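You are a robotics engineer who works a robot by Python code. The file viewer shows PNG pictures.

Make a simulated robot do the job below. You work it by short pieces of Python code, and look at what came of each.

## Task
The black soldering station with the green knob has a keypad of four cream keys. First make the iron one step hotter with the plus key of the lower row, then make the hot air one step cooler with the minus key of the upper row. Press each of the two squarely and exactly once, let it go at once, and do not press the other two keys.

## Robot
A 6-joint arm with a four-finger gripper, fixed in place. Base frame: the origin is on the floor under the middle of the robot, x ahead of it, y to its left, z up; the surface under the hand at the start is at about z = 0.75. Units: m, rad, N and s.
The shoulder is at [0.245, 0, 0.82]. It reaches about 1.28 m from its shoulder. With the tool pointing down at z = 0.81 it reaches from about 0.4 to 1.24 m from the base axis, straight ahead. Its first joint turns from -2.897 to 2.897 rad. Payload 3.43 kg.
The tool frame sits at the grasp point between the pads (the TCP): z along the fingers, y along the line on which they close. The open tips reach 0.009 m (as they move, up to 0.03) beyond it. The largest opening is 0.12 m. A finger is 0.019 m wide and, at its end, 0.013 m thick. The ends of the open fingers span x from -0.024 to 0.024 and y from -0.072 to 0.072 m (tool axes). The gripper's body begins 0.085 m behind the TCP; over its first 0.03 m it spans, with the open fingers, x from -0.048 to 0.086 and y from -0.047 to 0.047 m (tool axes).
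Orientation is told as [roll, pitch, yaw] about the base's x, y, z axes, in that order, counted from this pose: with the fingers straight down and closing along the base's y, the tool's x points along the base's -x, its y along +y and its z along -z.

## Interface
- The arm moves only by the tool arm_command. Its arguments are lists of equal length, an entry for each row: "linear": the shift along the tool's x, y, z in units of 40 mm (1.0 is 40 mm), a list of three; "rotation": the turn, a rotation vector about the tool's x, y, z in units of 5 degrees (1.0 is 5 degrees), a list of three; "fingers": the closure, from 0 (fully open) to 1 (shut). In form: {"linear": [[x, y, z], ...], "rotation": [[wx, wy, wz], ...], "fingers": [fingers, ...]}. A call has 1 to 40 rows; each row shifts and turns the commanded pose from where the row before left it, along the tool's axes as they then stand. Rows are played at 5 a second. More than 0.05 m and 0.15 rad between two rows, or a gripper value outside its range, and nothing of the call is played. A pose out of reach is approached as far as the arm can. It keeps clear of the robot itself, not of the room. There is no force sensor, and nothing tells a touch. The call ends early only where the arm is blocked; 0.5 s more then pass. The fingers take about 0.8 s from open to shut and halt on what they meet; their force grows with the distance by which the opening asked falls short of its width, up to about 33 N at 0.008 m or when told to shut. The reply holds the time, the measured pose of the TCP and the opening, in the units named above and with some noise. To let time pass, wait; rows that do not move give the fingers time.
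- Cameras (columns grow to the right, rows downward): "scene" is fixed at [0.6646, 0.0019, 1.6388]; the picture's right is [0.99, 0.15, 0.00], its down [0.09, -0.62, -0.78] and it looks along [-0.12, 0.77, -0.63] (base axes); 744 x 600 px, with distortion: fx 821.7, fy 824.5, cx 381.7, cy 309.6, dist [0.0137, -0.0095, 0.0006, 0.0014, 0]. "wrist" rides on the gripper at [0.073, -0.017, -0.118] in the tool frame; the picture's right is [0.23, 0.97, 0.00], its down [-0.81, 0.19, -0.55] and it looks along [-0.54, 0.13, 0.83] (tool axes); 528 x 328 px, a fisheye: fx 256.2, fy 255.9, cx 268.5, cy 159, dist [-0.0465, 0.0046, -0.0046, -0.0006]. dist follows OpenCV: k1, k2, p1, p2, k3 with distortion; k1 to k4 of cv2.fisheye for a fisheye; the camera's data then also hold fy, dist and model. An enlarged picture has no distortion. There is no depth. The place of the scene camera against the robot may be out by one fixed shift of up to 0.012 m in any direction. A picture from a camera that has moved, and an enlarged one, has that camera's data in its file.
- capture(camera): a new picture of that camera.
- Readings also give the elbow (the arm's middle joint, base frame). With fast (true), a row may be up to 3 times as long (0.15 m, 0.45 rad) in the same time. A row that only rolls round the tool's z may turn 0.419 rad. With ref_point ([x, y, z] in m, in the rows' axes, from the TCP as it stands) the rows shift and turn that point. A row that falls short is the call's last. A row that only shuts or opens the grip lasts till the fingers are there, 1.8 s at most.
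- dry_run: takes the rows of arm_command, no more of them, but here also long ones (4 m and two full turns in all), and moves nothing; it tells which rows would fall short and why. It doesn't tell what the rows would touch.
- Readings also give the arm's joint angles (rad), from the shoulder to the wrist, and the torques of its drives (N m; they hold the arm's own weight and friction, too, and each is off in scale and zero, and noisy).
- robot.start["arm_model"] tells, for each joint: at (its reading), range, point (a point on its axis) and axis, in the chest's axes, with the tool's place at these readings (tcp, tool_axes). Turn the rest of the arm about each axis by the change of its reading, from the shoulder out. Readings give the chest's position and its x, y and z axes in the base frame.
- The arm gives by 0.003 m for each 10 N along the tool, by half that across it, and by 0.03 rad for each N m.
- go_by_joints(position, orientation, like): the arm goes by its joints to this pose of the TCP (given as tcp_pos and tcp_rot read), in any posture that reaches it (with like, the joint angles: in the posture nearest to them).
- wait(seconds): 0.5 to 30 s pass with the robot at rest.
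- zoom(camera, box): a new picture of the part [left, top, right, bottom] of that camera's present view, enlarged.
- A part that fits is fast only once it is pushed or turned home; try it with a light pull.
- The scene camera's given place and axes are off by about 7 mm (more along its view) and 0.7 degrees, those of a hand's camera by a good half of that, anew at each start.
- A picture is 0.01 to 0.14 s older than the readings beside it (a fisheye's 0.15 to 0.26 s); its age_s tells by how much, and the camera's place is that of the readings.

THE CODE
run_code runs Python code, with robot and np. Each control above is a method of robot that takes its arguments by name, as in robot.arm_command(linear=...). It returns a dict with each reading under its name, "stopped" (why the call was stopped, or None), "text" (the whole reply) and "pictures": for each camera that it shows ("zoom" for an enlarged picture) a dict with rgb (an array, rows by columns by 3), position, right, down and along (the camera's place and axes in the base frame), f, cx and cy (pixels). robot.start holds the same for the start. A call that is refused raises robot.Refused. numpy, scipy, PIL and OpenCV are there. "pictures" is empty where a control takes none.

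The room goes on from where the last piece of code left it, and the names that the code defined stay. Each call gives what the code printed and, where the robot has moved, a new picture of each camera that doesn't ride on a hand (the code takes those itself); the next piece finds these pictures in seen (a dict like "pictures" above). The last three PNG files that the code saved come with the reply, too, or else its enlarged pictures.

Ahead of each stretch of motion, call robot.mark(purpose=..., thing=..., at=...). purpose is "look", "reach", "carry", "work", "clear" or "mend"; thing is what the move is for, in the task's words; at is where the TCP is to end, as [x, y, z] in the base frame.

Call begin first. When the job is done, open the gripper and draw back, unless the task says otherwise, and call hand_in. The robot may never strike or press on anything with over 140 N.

Request:
begin()

```text
The code runs in /workdir/runs/start0.
t: 0.0
tcp_pos: [0.3909, 0.3766, 1.198]
tcp_rot: [0.003, 0.002, 0.002]
finger_gap: 0.12
joint angles: [-1.243, -0.246, 0.0, 1.241, -0.01, 1.564, 1.241]
joint torques: [0.06, -9.39, 0.8, -19.66, -0.04, -0.02, 0.08]
elbow: [0.2064, -0.1134, 1.3041]
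chest position: [0.2562, 0.0004, 0.8164]
chest axes: [[0.9999, 0.0004, -0.0132], [-0.0004, 1.0, 0.0], [0.0132, 0.0, 0.9999]]
at 0 s; pictures: scene
```

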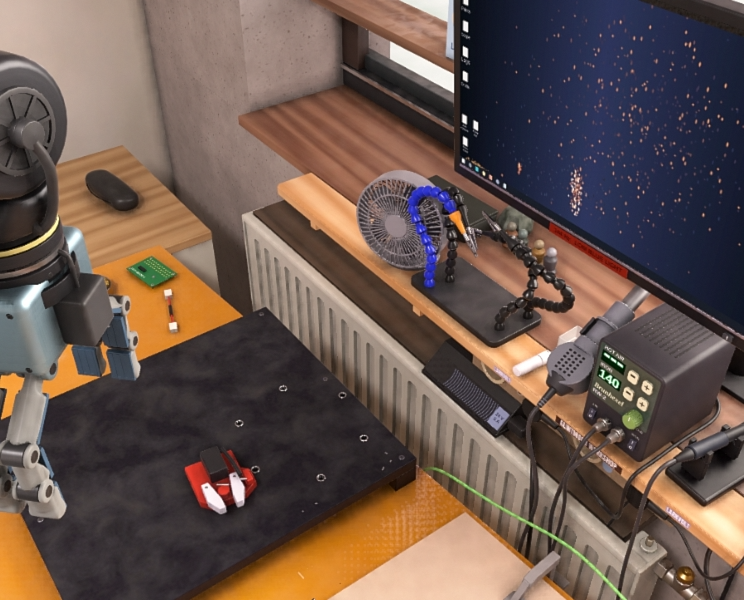

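```python
print(robot.start.keys())
for k,v in robot.start.items():
    if k not in('pictures',): print(k,v)
for k,v in robot.start['pictures'].items():
    print(k,{a:b for a,b in v.items() if a!='rgb'})
z1=robot.zoom(camera='scene',box=[560,300,740,480])
z2=robot.zoom(camera='scene',box=[580,335,680,445])
print({a:b for a,b in z2['pictures']['zoom'].items() if a!='rgb'})
w=robot.capture(camera='wrist')
from PIL import Image
print({a:b for a,b in w['pictures']['wrist'].items() if a!='rgb'})
Image.fromarray(z1['pictures']['zoom']['rgb']).save('z1.png')
Image.fromarray(z2['pictures']['zoom']['rgb']).save('z2.png')
Image.fromarray(w['pictures']['wrist']['rgb']).save('w.png')
```

```text
dict_keys(['stopped', 'text', 't', 'tcp_pos', 'tcp_rot', 'finger_gap', 'joint angles', 'joint torques', 'elbow', 'chest position', 'chest axes', 'pictures', 'arm_model'])
stopped None
text t: 0.0
tcp_pos: [0.3909, 0.3766, 1.198]
tcp_rot: [0.003, 0.002, 0.002]
finger_gap: 0.12
joint angles: [-1.243, -0.246, 0.0, 1.241, -0.01, 1.564, 1.241]
joint torques: [0.06, -9.39, 0.8, -19.66, -0.04, -0.02, 0.08]
elbow: [0.2064, -0.1134, 1.3041]
chest position: [0.2562, 0.0004, 0.8164]
chest axes: [[0.9999, 0.0004, -0.0132], [-0.0004, 1.0, 0.0], [0.0132, 0.0, 0.9999]]
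t 0.0
tcp_pos [0.3909, 0.3766, 1.198]
tcp_rot [0.003, 0.002, 0.002]
finger_gap 0.12
joint angles [-1.243, -0.246, 0.0, 1.241, -0.01, 1.564, 1.241]
joint torques [0.06, -9.39, 0.8, -19.66, -0.04, -0.02, 0.08]
elbow [0.2064, -0.1134, 1.3041]
chest position [0.2562, 0.0004, 0.8164]
chest axes [[0.9999, 0.0004, -0.0132], [-0.0004, 1.0, 0.0], [0.0132, 0.0, 0.9999]]
arm_model {'at': [-1.2425, -0.24696, 0.0, 1.24145, -0.0103, 1.56416, 1.2411], 'range': [[-2.86234, 2.86234], [-0.90757, 1.46608], [0.0, 0.0], [0.48869, 2.9147], [-2.86234, 2.86234], [-2.00713, 2.00713], [-3.00197, 3.00197]], 'point': [[-0.0088, 0.0, -0.1566], [-0.0109, 0.0, 0.0034], [-0.0246, -0.0346, 0.1482], [-0.0565, -0.1153, 0.4859], [0.0764, 0.2804, 0.6306], [0.1086, 0.3751, 0.631], [0.1103, 0.3753, 0.566]], 'axis': [[0.0132, 0.0, -0.9999], [0.0, 0.0, 0.0], [0.0, 0.0, 0.0], [0.0, 0.0, 0.0], [0.3224, 0.9466, 0.0043], [-0.9463, 0.3224, -0.0228], [0.0251, 0.0031, -0.9997]], 'slides': [False, False, False, False, False, False, False], 'tcp': [0.1147, 0.3758, 0.3881], 'tool_axes': [[-0.9997, -0.0013, -0.0251], [-0.0014, 1.0, 0.003], [0.0251, 0.0031, -0.9997]]}
scene {'position': array([0.6646, 0.0019, 1.6388]), 'right': array([0.9887, 0.15  , 0.    ]), 'down': array([ 0.0945, -0.6229, -0.7766]), 'along': array([-0.1165,  0.7678, -0.63  ]), 'f': 821.7, 'cx': 381.7, 'cy': 309.6, 'fy': 824.5, 'dist': array([ 0.0137, -0.0095,  0.0006,  0.0014,  0.    ]), 'model': 'radial', 'age_s': 0.016}
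wrist {'position': array([0.3187, 0.3575, 1.3154]), 'right': array([-0.2316,  0.9728,  0.0042]), 'down': array([0.8119, 0.1909, 0.5517]), 'along': array([ 0.5359,  0.1312, -0.834 ]), 'f': 256.2, 'cx': 268.5, 'cy': 159.0, 'fy': 255.9, 'dist': array([-0.0465,  0.0046, -0.0046, -0.0006]), 'model': 'fisheye', 'age_s': 0.176}
{'position': array([0.6646, 0.0019, 1.6388]), 'right': array([0.9887, 0.15  , 0.    ]), 'down': array([ 0.0945, -0.6229, -0.7766]), 'along': array([-0.1165,  0.7678, -0.63  ]), 'f': 4523.2, 'cx': -990.8, 'cy': -138.6, 'age_s': 0.016}
{'position': array([0.3187, 0.3575, 1.3154]), 'right': array([-0.2316,  0.9728,  0.0042]), 'down': array([0.8119, 0.1909, 0.5517]), 'along': array([ 0.5359,  0.1312, -0.834 ]), 'f': 256.2, 'cx': 268.5, 'cy': 159.0, 'fy': 255.9, 'dist': array([-0.0465,  0.0046, -0.0046, -0.0006]), 'model': 'fisheye', 'age_s': 0.176}
at 0 s; pictures: z1.png, z2.png, w.png
```

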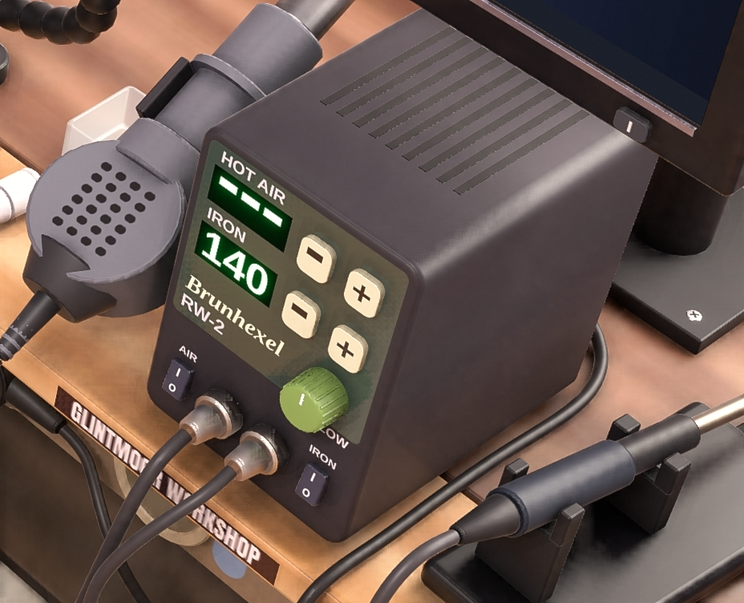

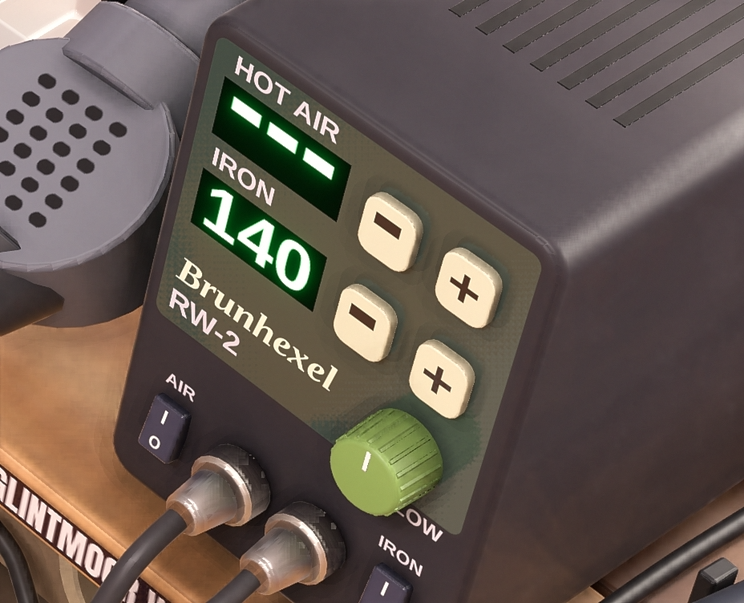

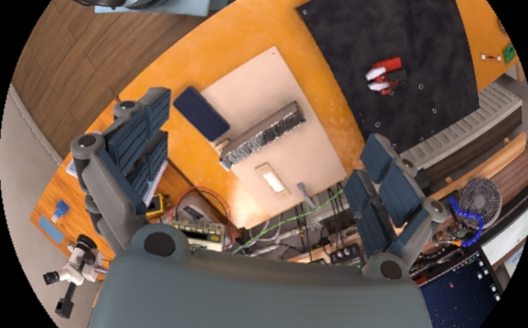

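```python
import cv2
def Z(cam,box,name):
    r=robot.zoom(camera=cam,box=box); p=r['pictures']['zoom']; Image.fromarray(p['rgb']).save(name); return p
a=Z('scene',[0,260,260,540],'a.png')
b=Z('wrist',[300,100,528,328],'b.png')
c=Z('wrist',[40,60,240,260],'c.png')
print(a['rgb'].shape,b['rgb'].shape)
print({k:v for k,v in b.items() if k!='rgb'})
```

```text
(603, 744, 3) (528, 528, 3)
{'position': array([0.3187, 0.3575, 1.3154]), 'right': array([-0.2316,  0.9728,  0.0042]), 'down': array([0.8119, 0.1909, 0.5517]), 'along': array([ 0.5359,  0.1312, -0.834 ]), 'f': 204.2, 'cx': 89.9, 'cy': 89.9, 'age_s': 0.176}
at 0 s; pictures: a.png, b.png, c.png
```

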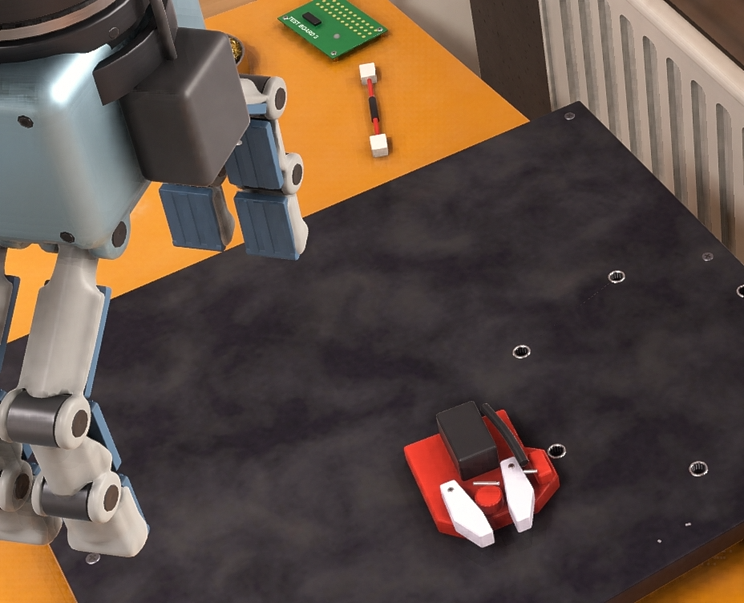

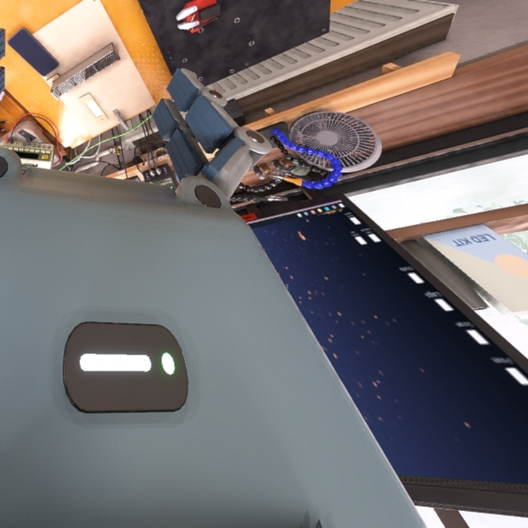

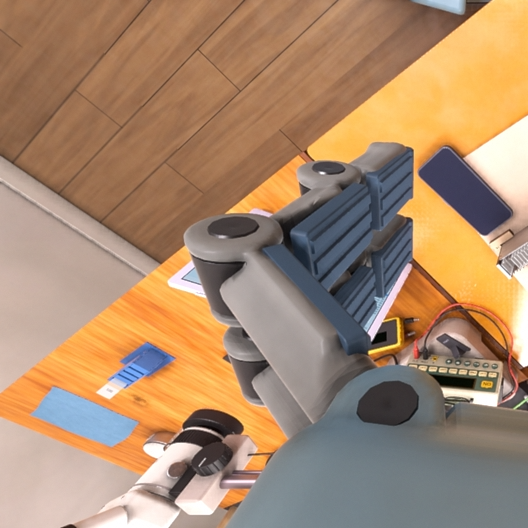

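```python
a=Z('scene',[240,140,580,400],'a.png')
b=Z('wrist',[420,110,528,250],'b.png')
c=Z('wrist',[330,30,500,170],'c.png')
for p in (a,b,c): print(p['rgb'].shape,{k:v for k,v in p.items() if k!='rgb'})
```

```text
(603, 744, 3) {'position': array([0.6646, 0.0019, 1.6388]), 'right': array([0.9887, 0.15  , 0.    ]), 'down': array([ 0.0945, -0.6229, -0.7766]), 'along': array([-0.1165,  0.7678, -0.63  ]), 'f': 1799.5, 'cx': 310.4, 'cy': 387.8, 'age_s': 0.016}
(528, 528, 3) {'position': array([0.3187, 0.3575, 1.3154]), 'right': array([-0.2316,  0.9728,  0.0042]), 'down': array([0.8119, 0.1909, 0.5517]), 'along': array([ 0.5359,  0.1312, -0.834 ]), 'f': 210.8, 'cx': 75.8, 'cy': 75.8, 'age_s': 0.176}
(528, 528, 3) {'position': array([0.3187, 0.3575, 1.3154]), 'right': array([-0.2316,  0.9728,  0.0042]), 'down': array([0.8119, 0.1909, 0.5517]), 'along': array([ 0.5359,  0.1312, -0.834 ]), 'f': 359.7, 'cx': -88.5, 'cy': 424.0, 'age_s': 0.176}
at 0 s; pictures: a.png, b.png, c.png
```

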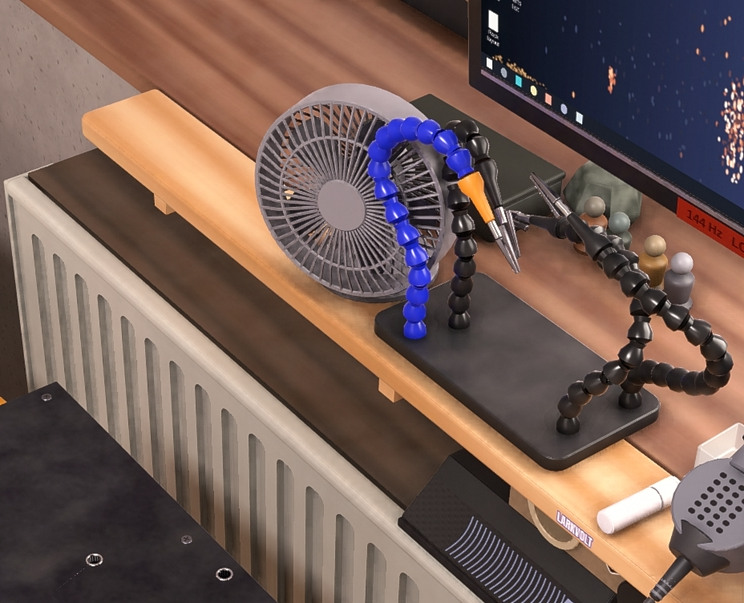

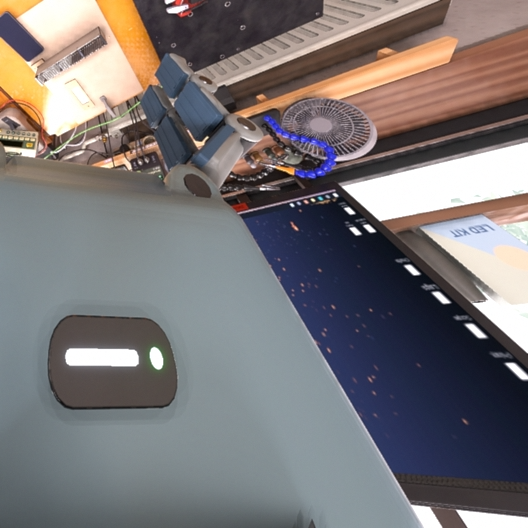

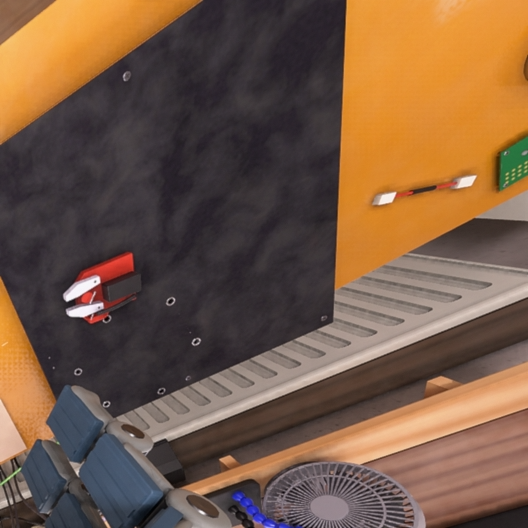

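```python
def ray(p,uv):
    u,v=uv
    if 'dist' in p and p.get('model')=='fisheye':
        K=np.array([[p['f'],0,p['cx']],[0,p['fy'],p['cy']],[0,0,1]])
        xd=(u-p['cx'])/p['f']; yd=(v-p['cy'])/p['fy']; rd=np.hypot(xd,yd); k=p['dist']
        th=rd
        for _ in range(30):
            f=th*(1+k[0]*th**2+k[1]*th**4+k[2]*th**6+k[3]*th**8)-rd
            df=1+3*k[0]*th**2+5*k[1]*th**4+7*k[2]*th**6+9*k[3]*th**8
            th-=f/df
        d=np.array([np.sin(th)*xd/max(rd,1e-9),np.sin(th)*yd/max(rd,1e-9),np.cos(th)])
    elif 'dist' in p:
        K=np.array([[p['f'],0,p['cx']],[0,p['fy'],p['cy']],[0,0,1]])
        x,y=cv2.undistortPoints(np.array([[[u,v]]],float),K,np.array(p['dist']))[0,0]
        d=np.array([x,y,1])
    else:
        d=np.array([(u-p['cx'])/p['f'],(v-p['cy'])/p['f'],1])
    D=d[0]*np.array(p['right'])+d[1]*np.array(p['down'])+d[2]*np.array(p['along'])
    return np.array(p['position']),D/np.linalg.norm(D)
def proj(p,X):
    X=np.atleast_2d(X)-p['position']
    c=np.stack([X@p['right'],X@p['down'],X@p['along']],1)
    if p.get('model')=='fisheye':
        r=np.hypot(c[:,0],c[:,1]); th=np.arctan2(r,c[:,2]); k=p['dist']
        rd=th*(1+k[0]*th**2+k[1]*th**4+k[2]*th**6+k[3]*th**8)
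        return np.stack([p['cx']+p['f']*rd*c[:,0]/r,p['cy']+p['fy']*rd*c[:,1]/r],1)
    if 'dist' in p:
        K=np.array([[p['f'],0,p['cx']],[0,p['fy'],p['cy']],[0,0,1]])
        return cv2.projectPoints(c,np.zeros(3),np.zeros(3),K,np.array(p['dist']))[0][:,0]
    return np.stack([p['cx']+p['f']*c[:,0]/c[:,2],p['cy']+p['f']*c[:,1]/c[:,2]],1)
def tri(rays):
    A=np.zeros((3,3));B=np.zeros(3)
    for o,d in rays:
        M=np.eye(3)-np.outer(d,d);A+=M;B+=M@o
    X=np.linalg.solve(A,B)
    return X,[float(np.linalg.norm(np.cross(X-o,d))) for o,d in rays]
def atz(p,uv,z):
    o,d=ray(p,uv); return o+d*(z-o[2])/d[2]
S=robot.start['pictures']['scene']
np.set_printoptions(precision=4,suppress=True)
print('fan hub',tri([ray(a,(341,205)),ray(c,(328,509))]))
print('blue foot',tri([ray(a,(415,331)),ray(c,(238,497))]))
print('shelf corner',tri([ray(a,(84,116)),ray(b,(447,37))]))
print('shelf corner2',tri([ray(a,(156,90)),ray(b,(459,39))]))
print('bracket',tri([ray(a,(164,212)),ray(c,(440,378))]))
print('plate corner screw',tri([ray(a,(46,397)),ray(c,(324,318))]))
print('insert',tri([ray(a,(94,560)),ray(c,(196,341))]))
print('plate corner',tri([ray(a,(56,383)),ray(c,(333,322))]))
zz=z1['pictures']['zoom']
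for zs in (0.85,0.88,0.9,0.92):
    print(zs,[atz(zz,uv,zs) for uv in [(150,392),(340,543),(578,380)]])
```

```text
fan hub (array([0.5369, 0.9812, 0.986 ]), [0.00462636824718599, 0.004626368247185785])
blue foot (array([0.5913, 0.9452, 0.9179]), [0.0028184929759508515, 0.0028184929759510987])
shelf corner (array([0.3054, 1.1948, 0.8993]), [0.012495389997294545, 0.01249538999729438])
shelf corner2 (array([0.3005, 1.4487, 0.7844]), [0.008035450905308217, 0.008035450905308668])
bracket (array([0.3673, 1.1803, 0.8365]), [0.002103257318508858, 0.002103257318509156])
plate corner screw (array([0.3337, 0.9407, 0.8334]), [0.0029578957376559627, 0.002957895737655708])
insert (array([0.4035, 0.7967, 0.826 ]), [0.0012012815785582957, 0.0012012815785580932])
plate corner (array([0.3355, 0.9607, 0.8306]), [0.0028039437635432782, 0.002803943763543149])
0.85 [array([0.8137, 0.7827, 0.85  ]), array([0.8801, 0.7158, 0.85  ]), array([0.9797, 0.8144, 0.85  ])]
0.88 [array([0.8081, 0.753 , 0.88  ]), array([0.8719, 0.6886, 0.88  ]), array([0.9678, 0.7835, 0.88  ])]
0.9 [array([0.8043, 0.7332, 0.9   ]), array([0.8664, 0.6705, 0.9   ]), array([0.9598, 0.7629, 0.9   ])]
0.92 [array([0.8005, 0.7134, 0.92  ]), array([0.8609, 0.6524, 0.92  ]), array([0.9518, 0.7423, 0.92  ])]
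at 0 s; pictures: none, as the robot has not moved
```

```python
k1=Z('scene',[578,338,678,438],'a.png')
k2=Z('scene',[615,365,665,435],'b.png')
print(k1['rgb'].shape,k1['f'],k2['rgb'].shape,k2['f'])
im=cv2.resize(k2['rgb'],None,fx=1.6,fy=1.6,interpolation=cv2.INTER_CUBIC); Image.fromarray(im).save('b.png')
# rectify on a vertical plane
def rectify(p,O,ex,ez,rng,s=0.0001):
    xs=np.arange(rng[0],rng[1],s); zs=np.arange(rng[3],rng[2],-s)
    XX,ZZ=np.meshgrid(xs,zs)
    P=O+XX.reshape(-1,1)*ex+ZZ.reshape(-1,1)*ez
    uv=proj(p,P).reshape(*XX.shape,2).astype(np.float32)
    return cv2.remap(p['rgb'],uv[...,0],uv[...,1],cv2.INTER_CUBIC)
O=atz(zz,(340,543),0.90)
az=np.radians(45); n=np.array([np.cos(az),np.sin(az),0]); r=np.array([np.sin(az),-np.cos(az),0]); up=np.array([0,0,1.])
R=rectify(zz,O,r,up,[-0.12,0.02,-0.01,0.16],0.0002)
Image.fromarray(R).save('c.png')
```

```text
(603, 744, 3) 4978.1 (603, 744, 3) 7112.4
at 0 s; pictures: a.png, b.png, c.png
```

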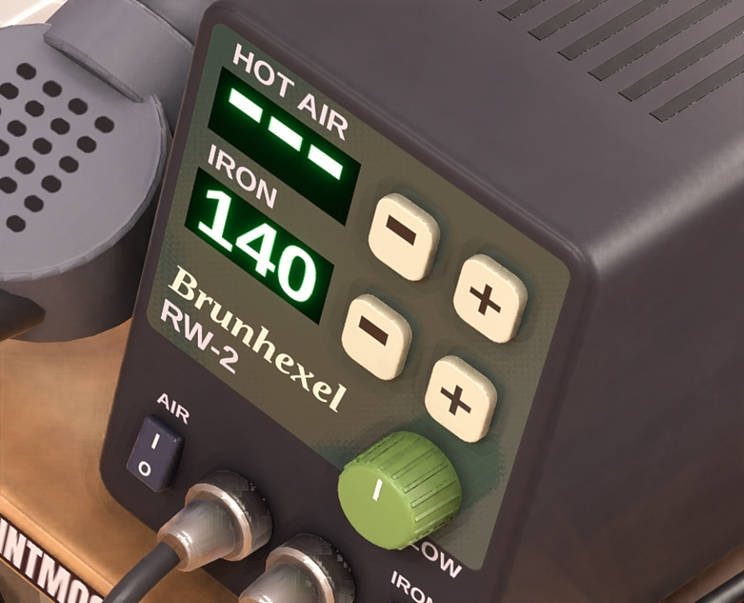

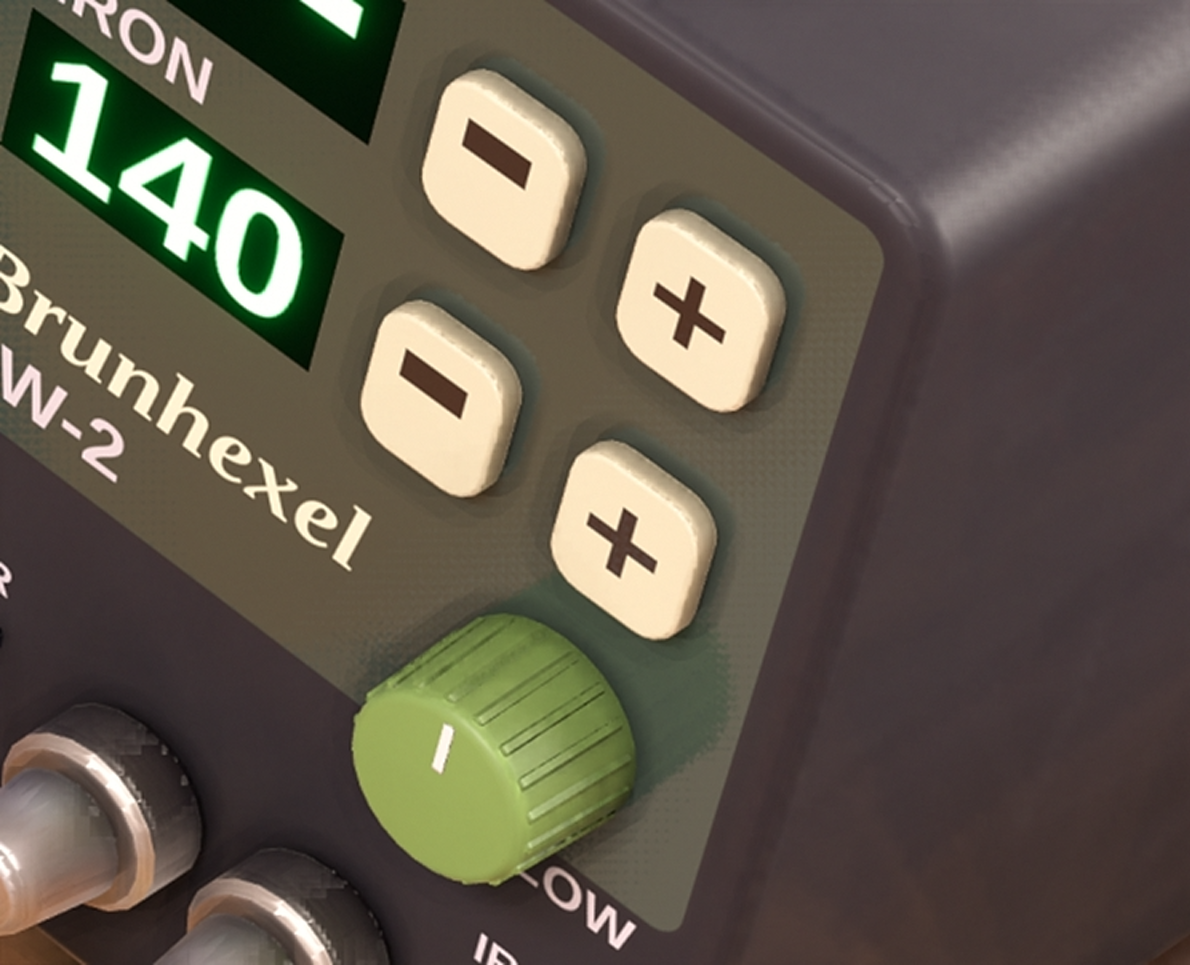

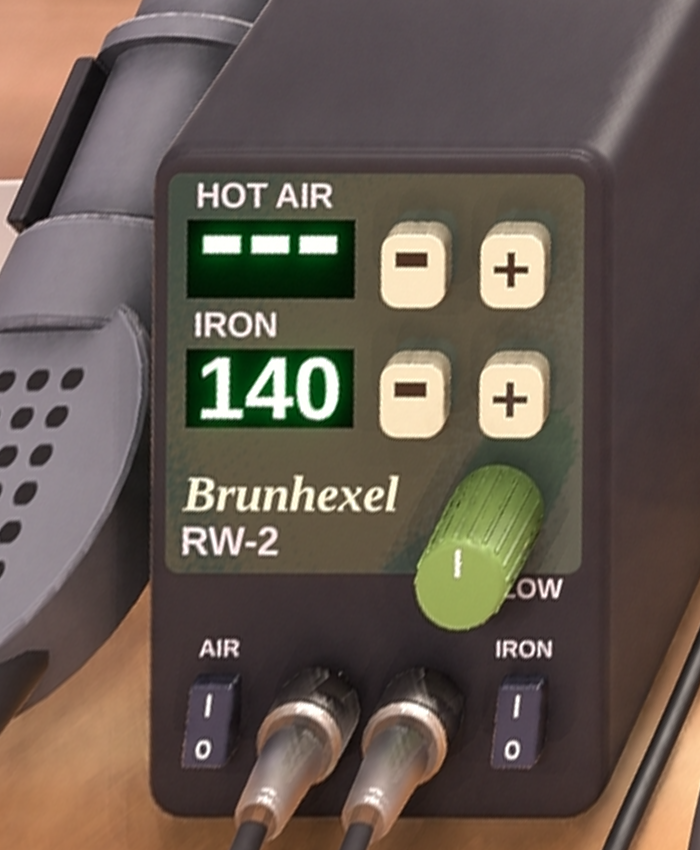

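```python
from scipy.spatial.transform import Rotation as Ro, Slerp
R0=np.diag([-1.,1,-1])
def Rof(rpy): return Ro.from_euler('xyz',rpy).as_matrix()@R0
def rpy_of(R): return Ro.from_matrix(R@R0).as_euler('xyz')
def rows_from(poses,p0,R_0):
    L=[];W=[];p,R=np.array(p0),R_0
    for q,Q in poses:
        L.append((R.T@(q-p)/0.04).tolist()); W.append((Ro.from_matrix(R.T@Q).as_rotvec()/np.radians(5)).tolist()); p,R=q,Q
    return dict(linear=L,rotation=W,fingers=[0.]*len(L))
def seg(p0,Ra,p1,Rb,N,ease=True):
    sl=Slerp([0,1],Ro.from_matrix([Ra,Rb])); out=[]
    for i in range(1,N+1):
        s=i/N
        if ease: s=0.5*s+0.5*(3*s*s-2*s**3)
        out.append((p0+(p1-p0)*s,sl(s).as_matrix()))
    return out
def facept(u,v): return O+r*(-0.12+u*0.0002)+up*(0.16-v*0.0002)
Kp=facept(518,388)-n*0.0025; Km=facept(419,258)-n*0.0025
print(Kp,Km)
Rt=np.stack([-r,up,n],1); print(rpy_of(Rt),np.linalg.det(Rt))
tipL=np.array([0.0145,-0.066,0.009]); tipR=np.array([-0.0145,-0.066,0.009])
P1=Kp-n*0.12-Rt@tipL
p0=np.array(robot.start['tcp_pos']); Rs=Rof(robot.start['tcp_rot'])
print(P1,np.linalg.norm(P1-p0),Ro.from_matrix(Rs.T@Rt).magnitude())
path=seg(p0,Rs,P1,Rt,18)+seg(P1,Rt,P1+n*0.125,Rt,5,False)
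rw=rows_from(path,p0,Rs)
print(robot.dry_run(**rw)['text'])
```

```text
[0.853  0.6804 0.9824] [0.839  0.6944 1.0084]
[ 1.5708  0.     -0.7854] 1.0
[0.7721 0.5789 1.0484] 0.4567186569964992 1.7166176798095467
every row is in reach
at 0 s; pictures: scene
```

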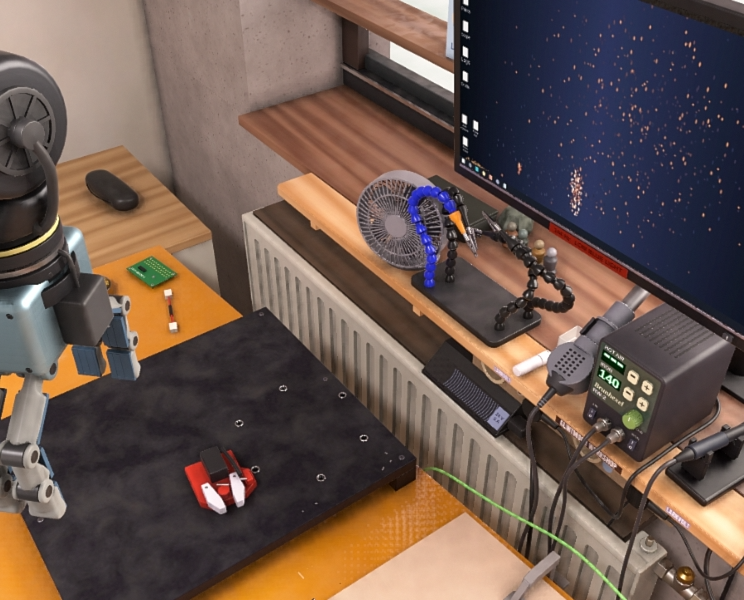

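```python
am=robot.start['arm_model']; C=np.array(robot.start['chest axes']).T; cp=np.array(robot.start['chest position'])
pts=np.array(am['point'])@C.T+cp; ax=np.array(am['axis'])@C.T; at=np.array(am['at'])
tcp0=C@np.array(am['tcp'])+cp; T0=C@np.array(am['tool_axes']).T
print(pts,ax,tcp0,T0,sep='\n')
tau=np.array([-np.sin(1.2425),np.cos(1.2425),0]); ax[1]=tau; ax[3]=tau
idx=[0,1,3,4,5,6]
def fk(q):
    R=np.eye(3);t=np.zeros(3)
    for k,i in enumerate(idx):
        Ri=Ro.from_rotvec(ax[i]/np.linalg.norm(ax[i])*(q[k]-at[i])).as_matrix()
        t=t+R@(pts[i]-Ri@pts[i]); R=R@Ri
    return R@tcp0+t,R@T0
from scipy.optimize import least_squares
def ik(p,R,q0):
    def f(q):
        a,B=fk(q); return np.r_[a-p,0.3*Ro.from_matrix(B@R.T).as_rotvec(),1e-4*(q-q0)]
    return least_squares(f,q0).x
q=at[idx].copy()
for p_,R_ in path:
    q=ik(p_,R_,q); print(p_,q)
```

```text
[[ 0.2453  0.0004  0.6599]
 [ 0.2453  0.0004  0.8199]
 [ 0.2336 -0.0342  0.9649]
 [ 0.2062 -0.1149  1.303 ]
 [ 0.3408  0.2808  1.4459]
 [ 0.373   0.3755  1.4459]
 [ 0.3738  0.3757  1.3809]]
[[ 0.      0.     -1.    ]
 [ 0.      0.      0.    ]
 [ 0.      0.      0.    ]
 [ 0.      0.      0.    ]
 [ 0.322   0.9467  0.    ]
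 [-0.9466  0.322  -0.0103]
 [ 0.0119  0.0031 -0.9999]]
[0.3759 0.3762 1.2029]
[[-0.9999 -0.0018  0.0119]
 [-0.0017  1.      0.0031]
 [-0.0119  0.003  -0.9999]]
[0.4032 0.3831 1.1932] [-1.1779 -0.243   1.2578  0.0024  1.4968  1.1959]
[0.4186 0.3913 1.1871] [-1.1513 -0.2506  1.2779  0.0034  1.4196  1.1941]
[0.4368 0.401  1.18  ] [-1.121  -0.2589  1.3034  0.0068  1.3262  1.1926]
[0.4573 0.4118 1.1719] [-1.0881 -0.2671  1.3342  0.0135  1.2175  1.1914]
[0.4798 0.4238 1.1631] [-1.054  -0.274   1.3701  0.0241  1.0947  1.1905]
[0.5038 0.4365 1.1537] [-1.0199 -0.2783  1.41    0.0394  0.9589  1.1892]
[0.5291 0.4499 1.1438] [-0.9873 -0.2782  1.4527  0.0606  0.8117  1.1866]
[0.5551 0.4637 1.1336] [-0.9573 -0.2721  1.4963  0.0898  0.6548  1.18  ]
[0.5815 0.4777 1.1232] [-0.9309 -0.2583  1.5388  0.1329  0.4906  1.1634]
[0.6079 0.4918 1.1128] [-0.9087 -0.2357  1.5779  0.2085  0.3222  1.1176]
[0.6339 0.5056 1.1026] [-0.8908 -0.2034  1.6113  0.4172  0.1556  0.9415]
[0.6591 0.519  1.0927] [-0.8773 -0.162   1.6373 -1.0765 -0.0609  2.47  ]
[0.6832 0.5317 1.0833] [-0.8676 -0.1128  1.6546 -0.1985 -0.1973  1.6284]
[0.7057 0.5437 1.0745] [-0.861  -0.0583  1.6628 -0.0559 -0.3478  1.5231]
[0.7262 0.5545 1.0664] [-0.8569 -0.0016  1.6628  0.0073 -0.486   1.4968]
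[0.7444 0.5642 1.0593] [-0.8546  0.0534  1.6562  0.0469 -0.607   1.4925]
[0.7598 0.5724 1.0532] [-0.8534  0.1034  1.6454  0.0753 -0.7076  1.4962]
[0.7721 0.5789 1.0484] [-0.853   0.145   1.6332  0.0961 -0.7859  1.5024]
[0.7897 0.5966 1.0484] [-0.85    0.1914  1.5786  0.0926 -0.7775  1.5043]
[0.8074 0.6143 1.0484] [-0.8473  0.2372  1.5225  0.0897 -0.7671  1.5058]
[0.8251 0.6319 1.0484] [-0.8448  0.2826  1.4648  0.0872 -0.7547  1.5068]
[0.8428 0.6496 1.0484] [-0.8424  0.3277  1.4055  0.0851 -0.7404  1.5075]
[0.8605 0.6673 1.0484] [-0.8403  0.3729  1.3443  0.0834 -0.7243  1.5079]
at 0 s; pictures: none, as the robot has not moved
```

```python
qg=np.array([-0.853,0.145,1.6332,0.0961,-0.7859,1.5024])
for s in np.linspace(0,1,6): print(fk(at[idx]+(qg-at[idx])*s)[0])
robot.mark(purpose='reach',thing='plus key of the lower row',at=P1.tolist())
res=robot.go_by_joints(position=P1.tolist(),orientation=rpy_of(Rt).tolist(),like=[qg[0],qg[1],0,qg[2],qg[3],qg[4],qg[5]])
print(res['text'])
w1=robot.capture(camera='wrist'); W1=w1['pictures']['wrist']; Image.fromarray(cv2.resize(W1['rgb'],None,fx=2,fy=2,interpolation=cv2.INTER_CUBIC)).save('a.png')
print(w1['text'])
print(proj(W1,[Kp,Km]))
```

```text
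[0.3759 0.3762 1.2029]
[0.4511 0.4854 1.1407]
[0.537  0.5654 1.0965]
[0.626  0.609  1.0688]
[0.7081 0.613  1.0543]
[0.7721 0.5789 1.0484]
t: 3.3
tcp_pos: [0.7725, 0.5794, 1.0471]
tcp_rot: [1.568, -0.003, -0.78]
finger_gap: 0.12
joint angles: [-0.869, 0.145, 0.0, 2.19, 1.503, -0.08, 0.058]
joint torques: [-0.53, -24.86, 0.73, -19.85, -0.96, 0.06, 0.57]
elbow: [0.2887, 0.0577, 1.312]
chest position: [0.2563, 0.0004, 0.8163]
chest axes: [[0.9999, 0.0004, -0.0133], [-0.0004, 1.0, -0.0001], [0.0133, 0.0001, 0.9999]]
taken
[[207.1277  57.5807]
 [236.804   42.901 ]]
at 3 s; pictures: scene, a.png
```

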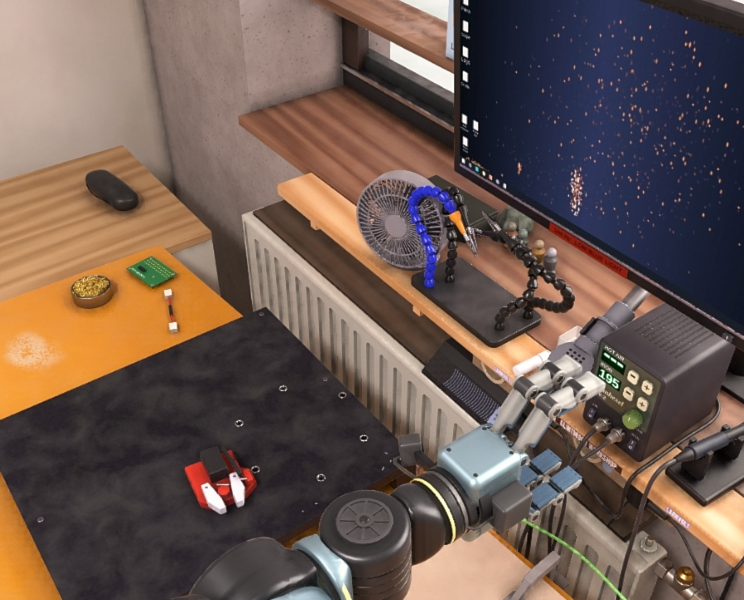

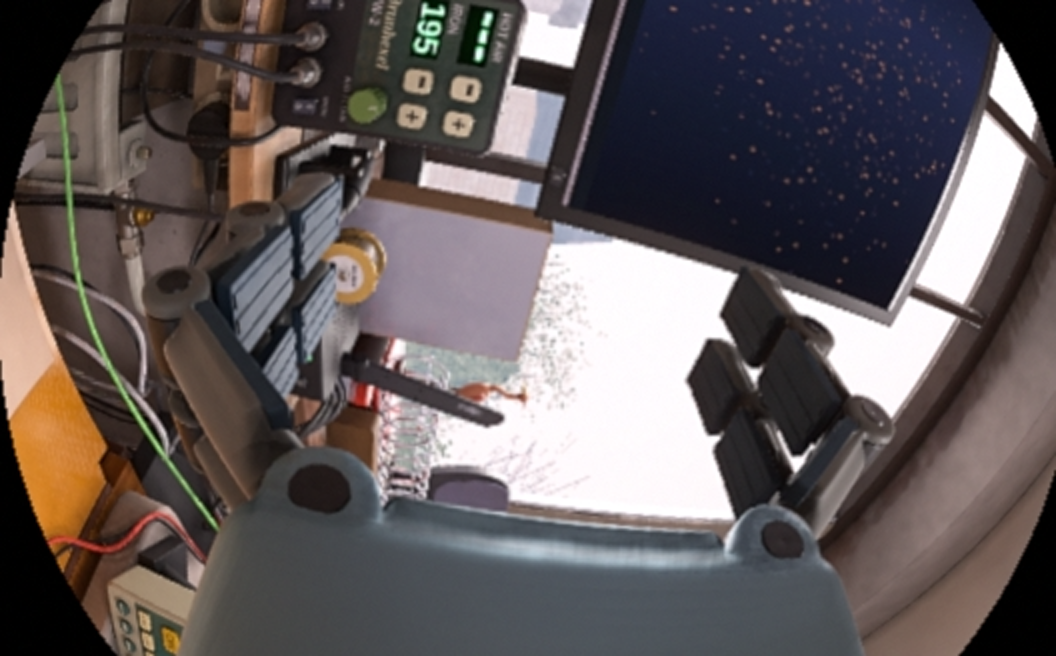

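```python
def pose(res): return np.array(res['tcp_pos']),Rof(res['tcp_rot'])
pA,RA=pose(res)
def tipcorners():
    out={}
    for sy,nm in((-1,'lo'),(1,'up')):
        for sx,n2 in((1,'L'),(-1,'R')):
            out[nm+n2]=np.array([[sx*0.005,sy*0.060,0.009],[sx*0.024,sy*0.060,0.009],[sx*0.024,sy*0.072,0.009],[sx*0.005,sy*0.072,0.009]])
    return out
TC=tipcorners()
def overlay(p,pp,RR,name,extra=None,sc=1.5):
    im=cv2.resize(p['rgb'],None,fx=sc,fy=sc,interpolation=cv2.INTER_CUBIC).copy()
    for k,v in TC.items():
        uv=(proj(p,pp+v@RR.T)+0.5)*sc-0.5
        cv2.polylines(im,[np.round(uv*16).astype(np.int32)],True,(255,0,0),1,cv2.LINE_AA,4)
    if extra is not None:
        for uv in (proj(p,extra)+0.5)*sc-0.5: cv2.drawMarker(im,tuple(int(round(x)) for x in uv),(0,255,255),cv2.MARKER_CROSS,10,1)
    Image.fromarray(im).save(name)
sA=robot.zoom(camera='scene',box=[510,430,610,520])['pictures']['zoom']
sB=robot.zoom(camera='scene',box=[540,345,665,445])['pictures']['zoom']
wA=robot.zoom(camera='wrist',box=[130,20,260,150])['pictures']['zoom']
overlay(sA,pA,RA,'a.png'); overlay(sB,pA,RA,'b.png'); overlay(wA,pA,RA,'c.png',[Kp,Km],2)
print({k:v for k,v in wA.items() if k!='rgb'})
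```

```text
{'position': array([0.6395, 0.5463, 1.0313]), 'right': array([-0.1616,  0.1654,  0.9729]), 'down': array([ 0.1852, -0.9633,  0.1945]), 'along': array([0.9694, 0.2116, 0.125 ]), 'f': 778.5, 'cx': 553.1, 'cy': 555.4, 'age_s': 0.194}
at 3 s; pictures: a.png, b.png, c.png
```

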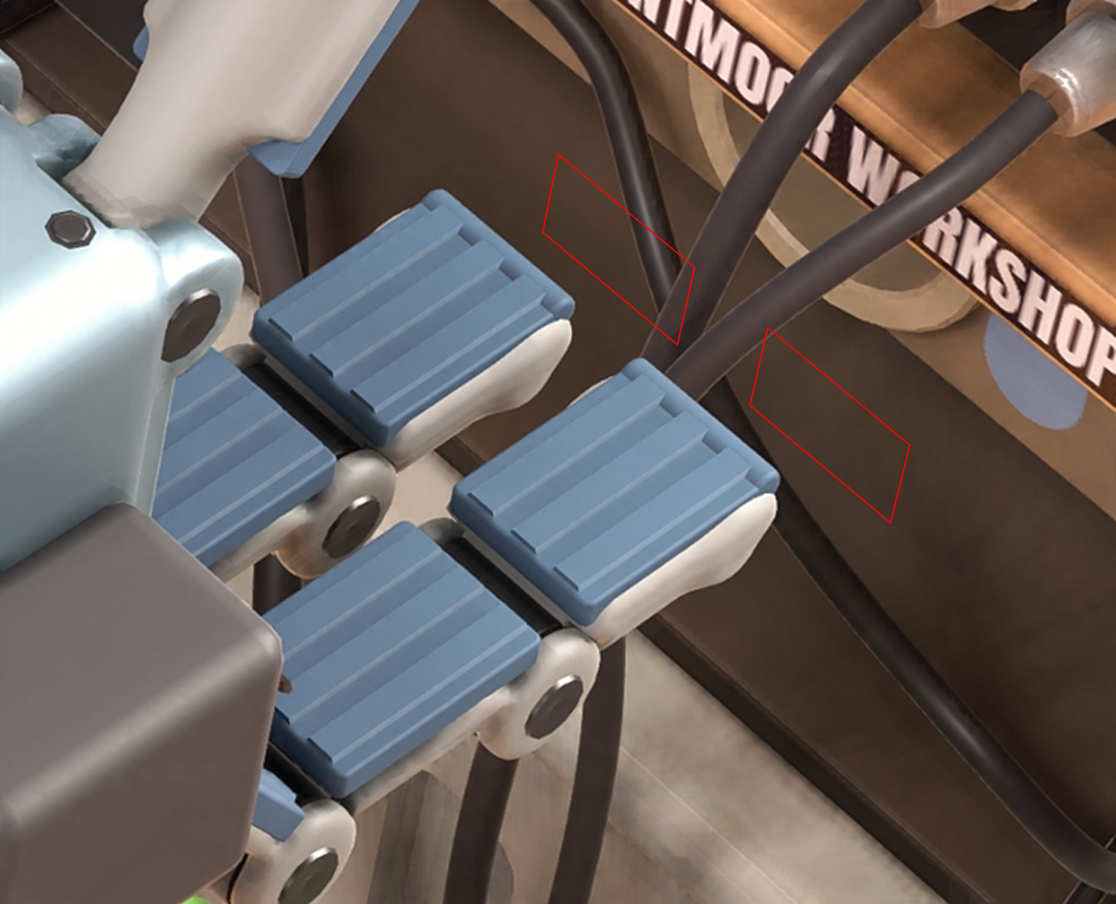

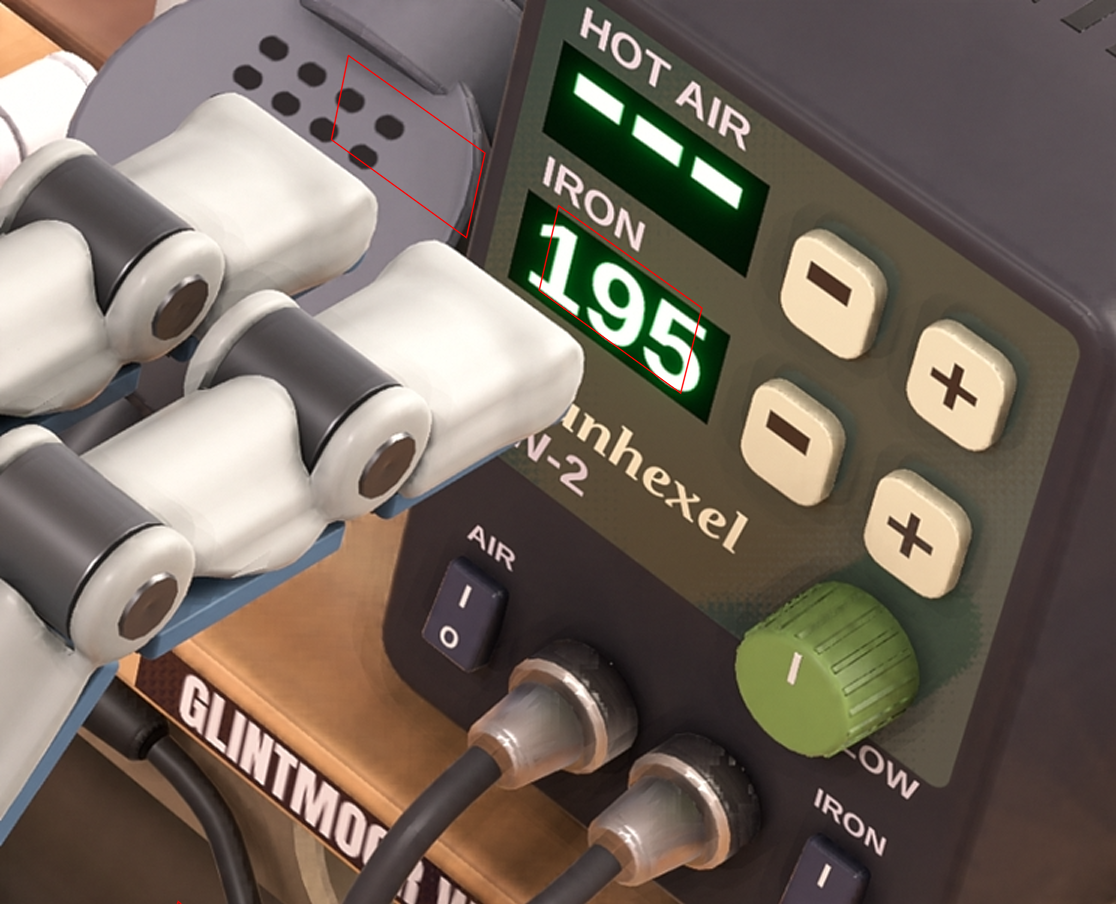

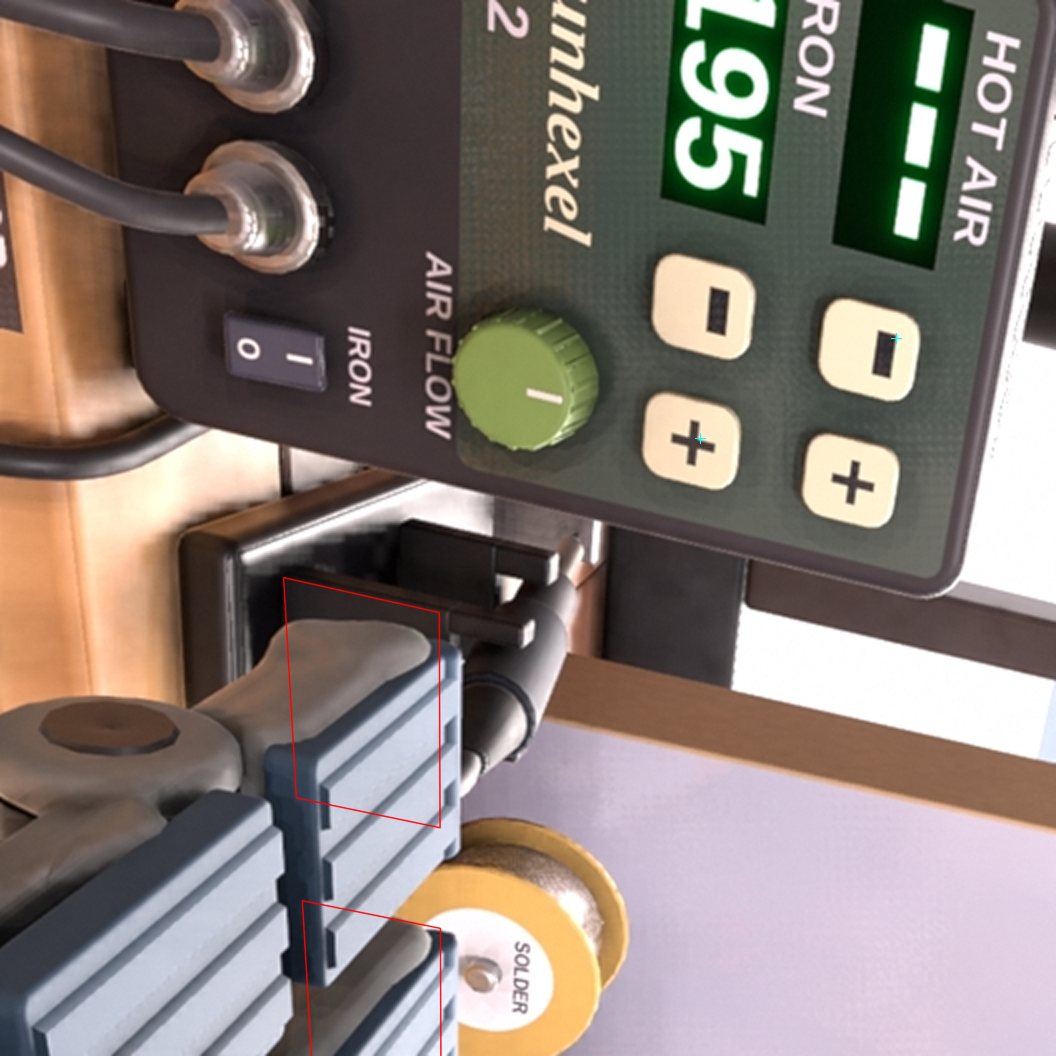

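```python
def ZZ(cam,box): return robot.zoom(camera=cam,box=box)['pictures']['zoom']
def save(p,name,sc=2,gam=1.0):
    im=cv2.resize(p['rgb'],None,fx=sc,fy=sc,interpolation=cv2.INTER_CUBIC)
    im=(255*(im/255.)**gam).astype(np.uint8); Image.fromarray(im).save(name)
wL=ZZ('wrist',[120,80,200,180]); wU=ZZ('wrist',[335,125,425,225]); wK=ZZ('wrist',[170,0,260,80])
save(wL,'a.png',2,0.8); save(wU,'b.png',2,0.6); save(wK,'c.png')
for p in (wL,wU,wK): print(p['rgb'].shape,p['f'],p['cx'],p['cy'],p['position'])
```

```text
(528, 528, 3) 1129.4 814.5 420.6 [0.6395 0.5463 1.0313]
(528, 528, 3) 1115.3 -298.0 177.1 [0.6395 0.5463 1.0313]
(528, 528, 3) 1120.4 557.6 887.1 [0.6395 0.5463 1.0313]
at 3 s; pictures: a.png, b.png, c.png
```

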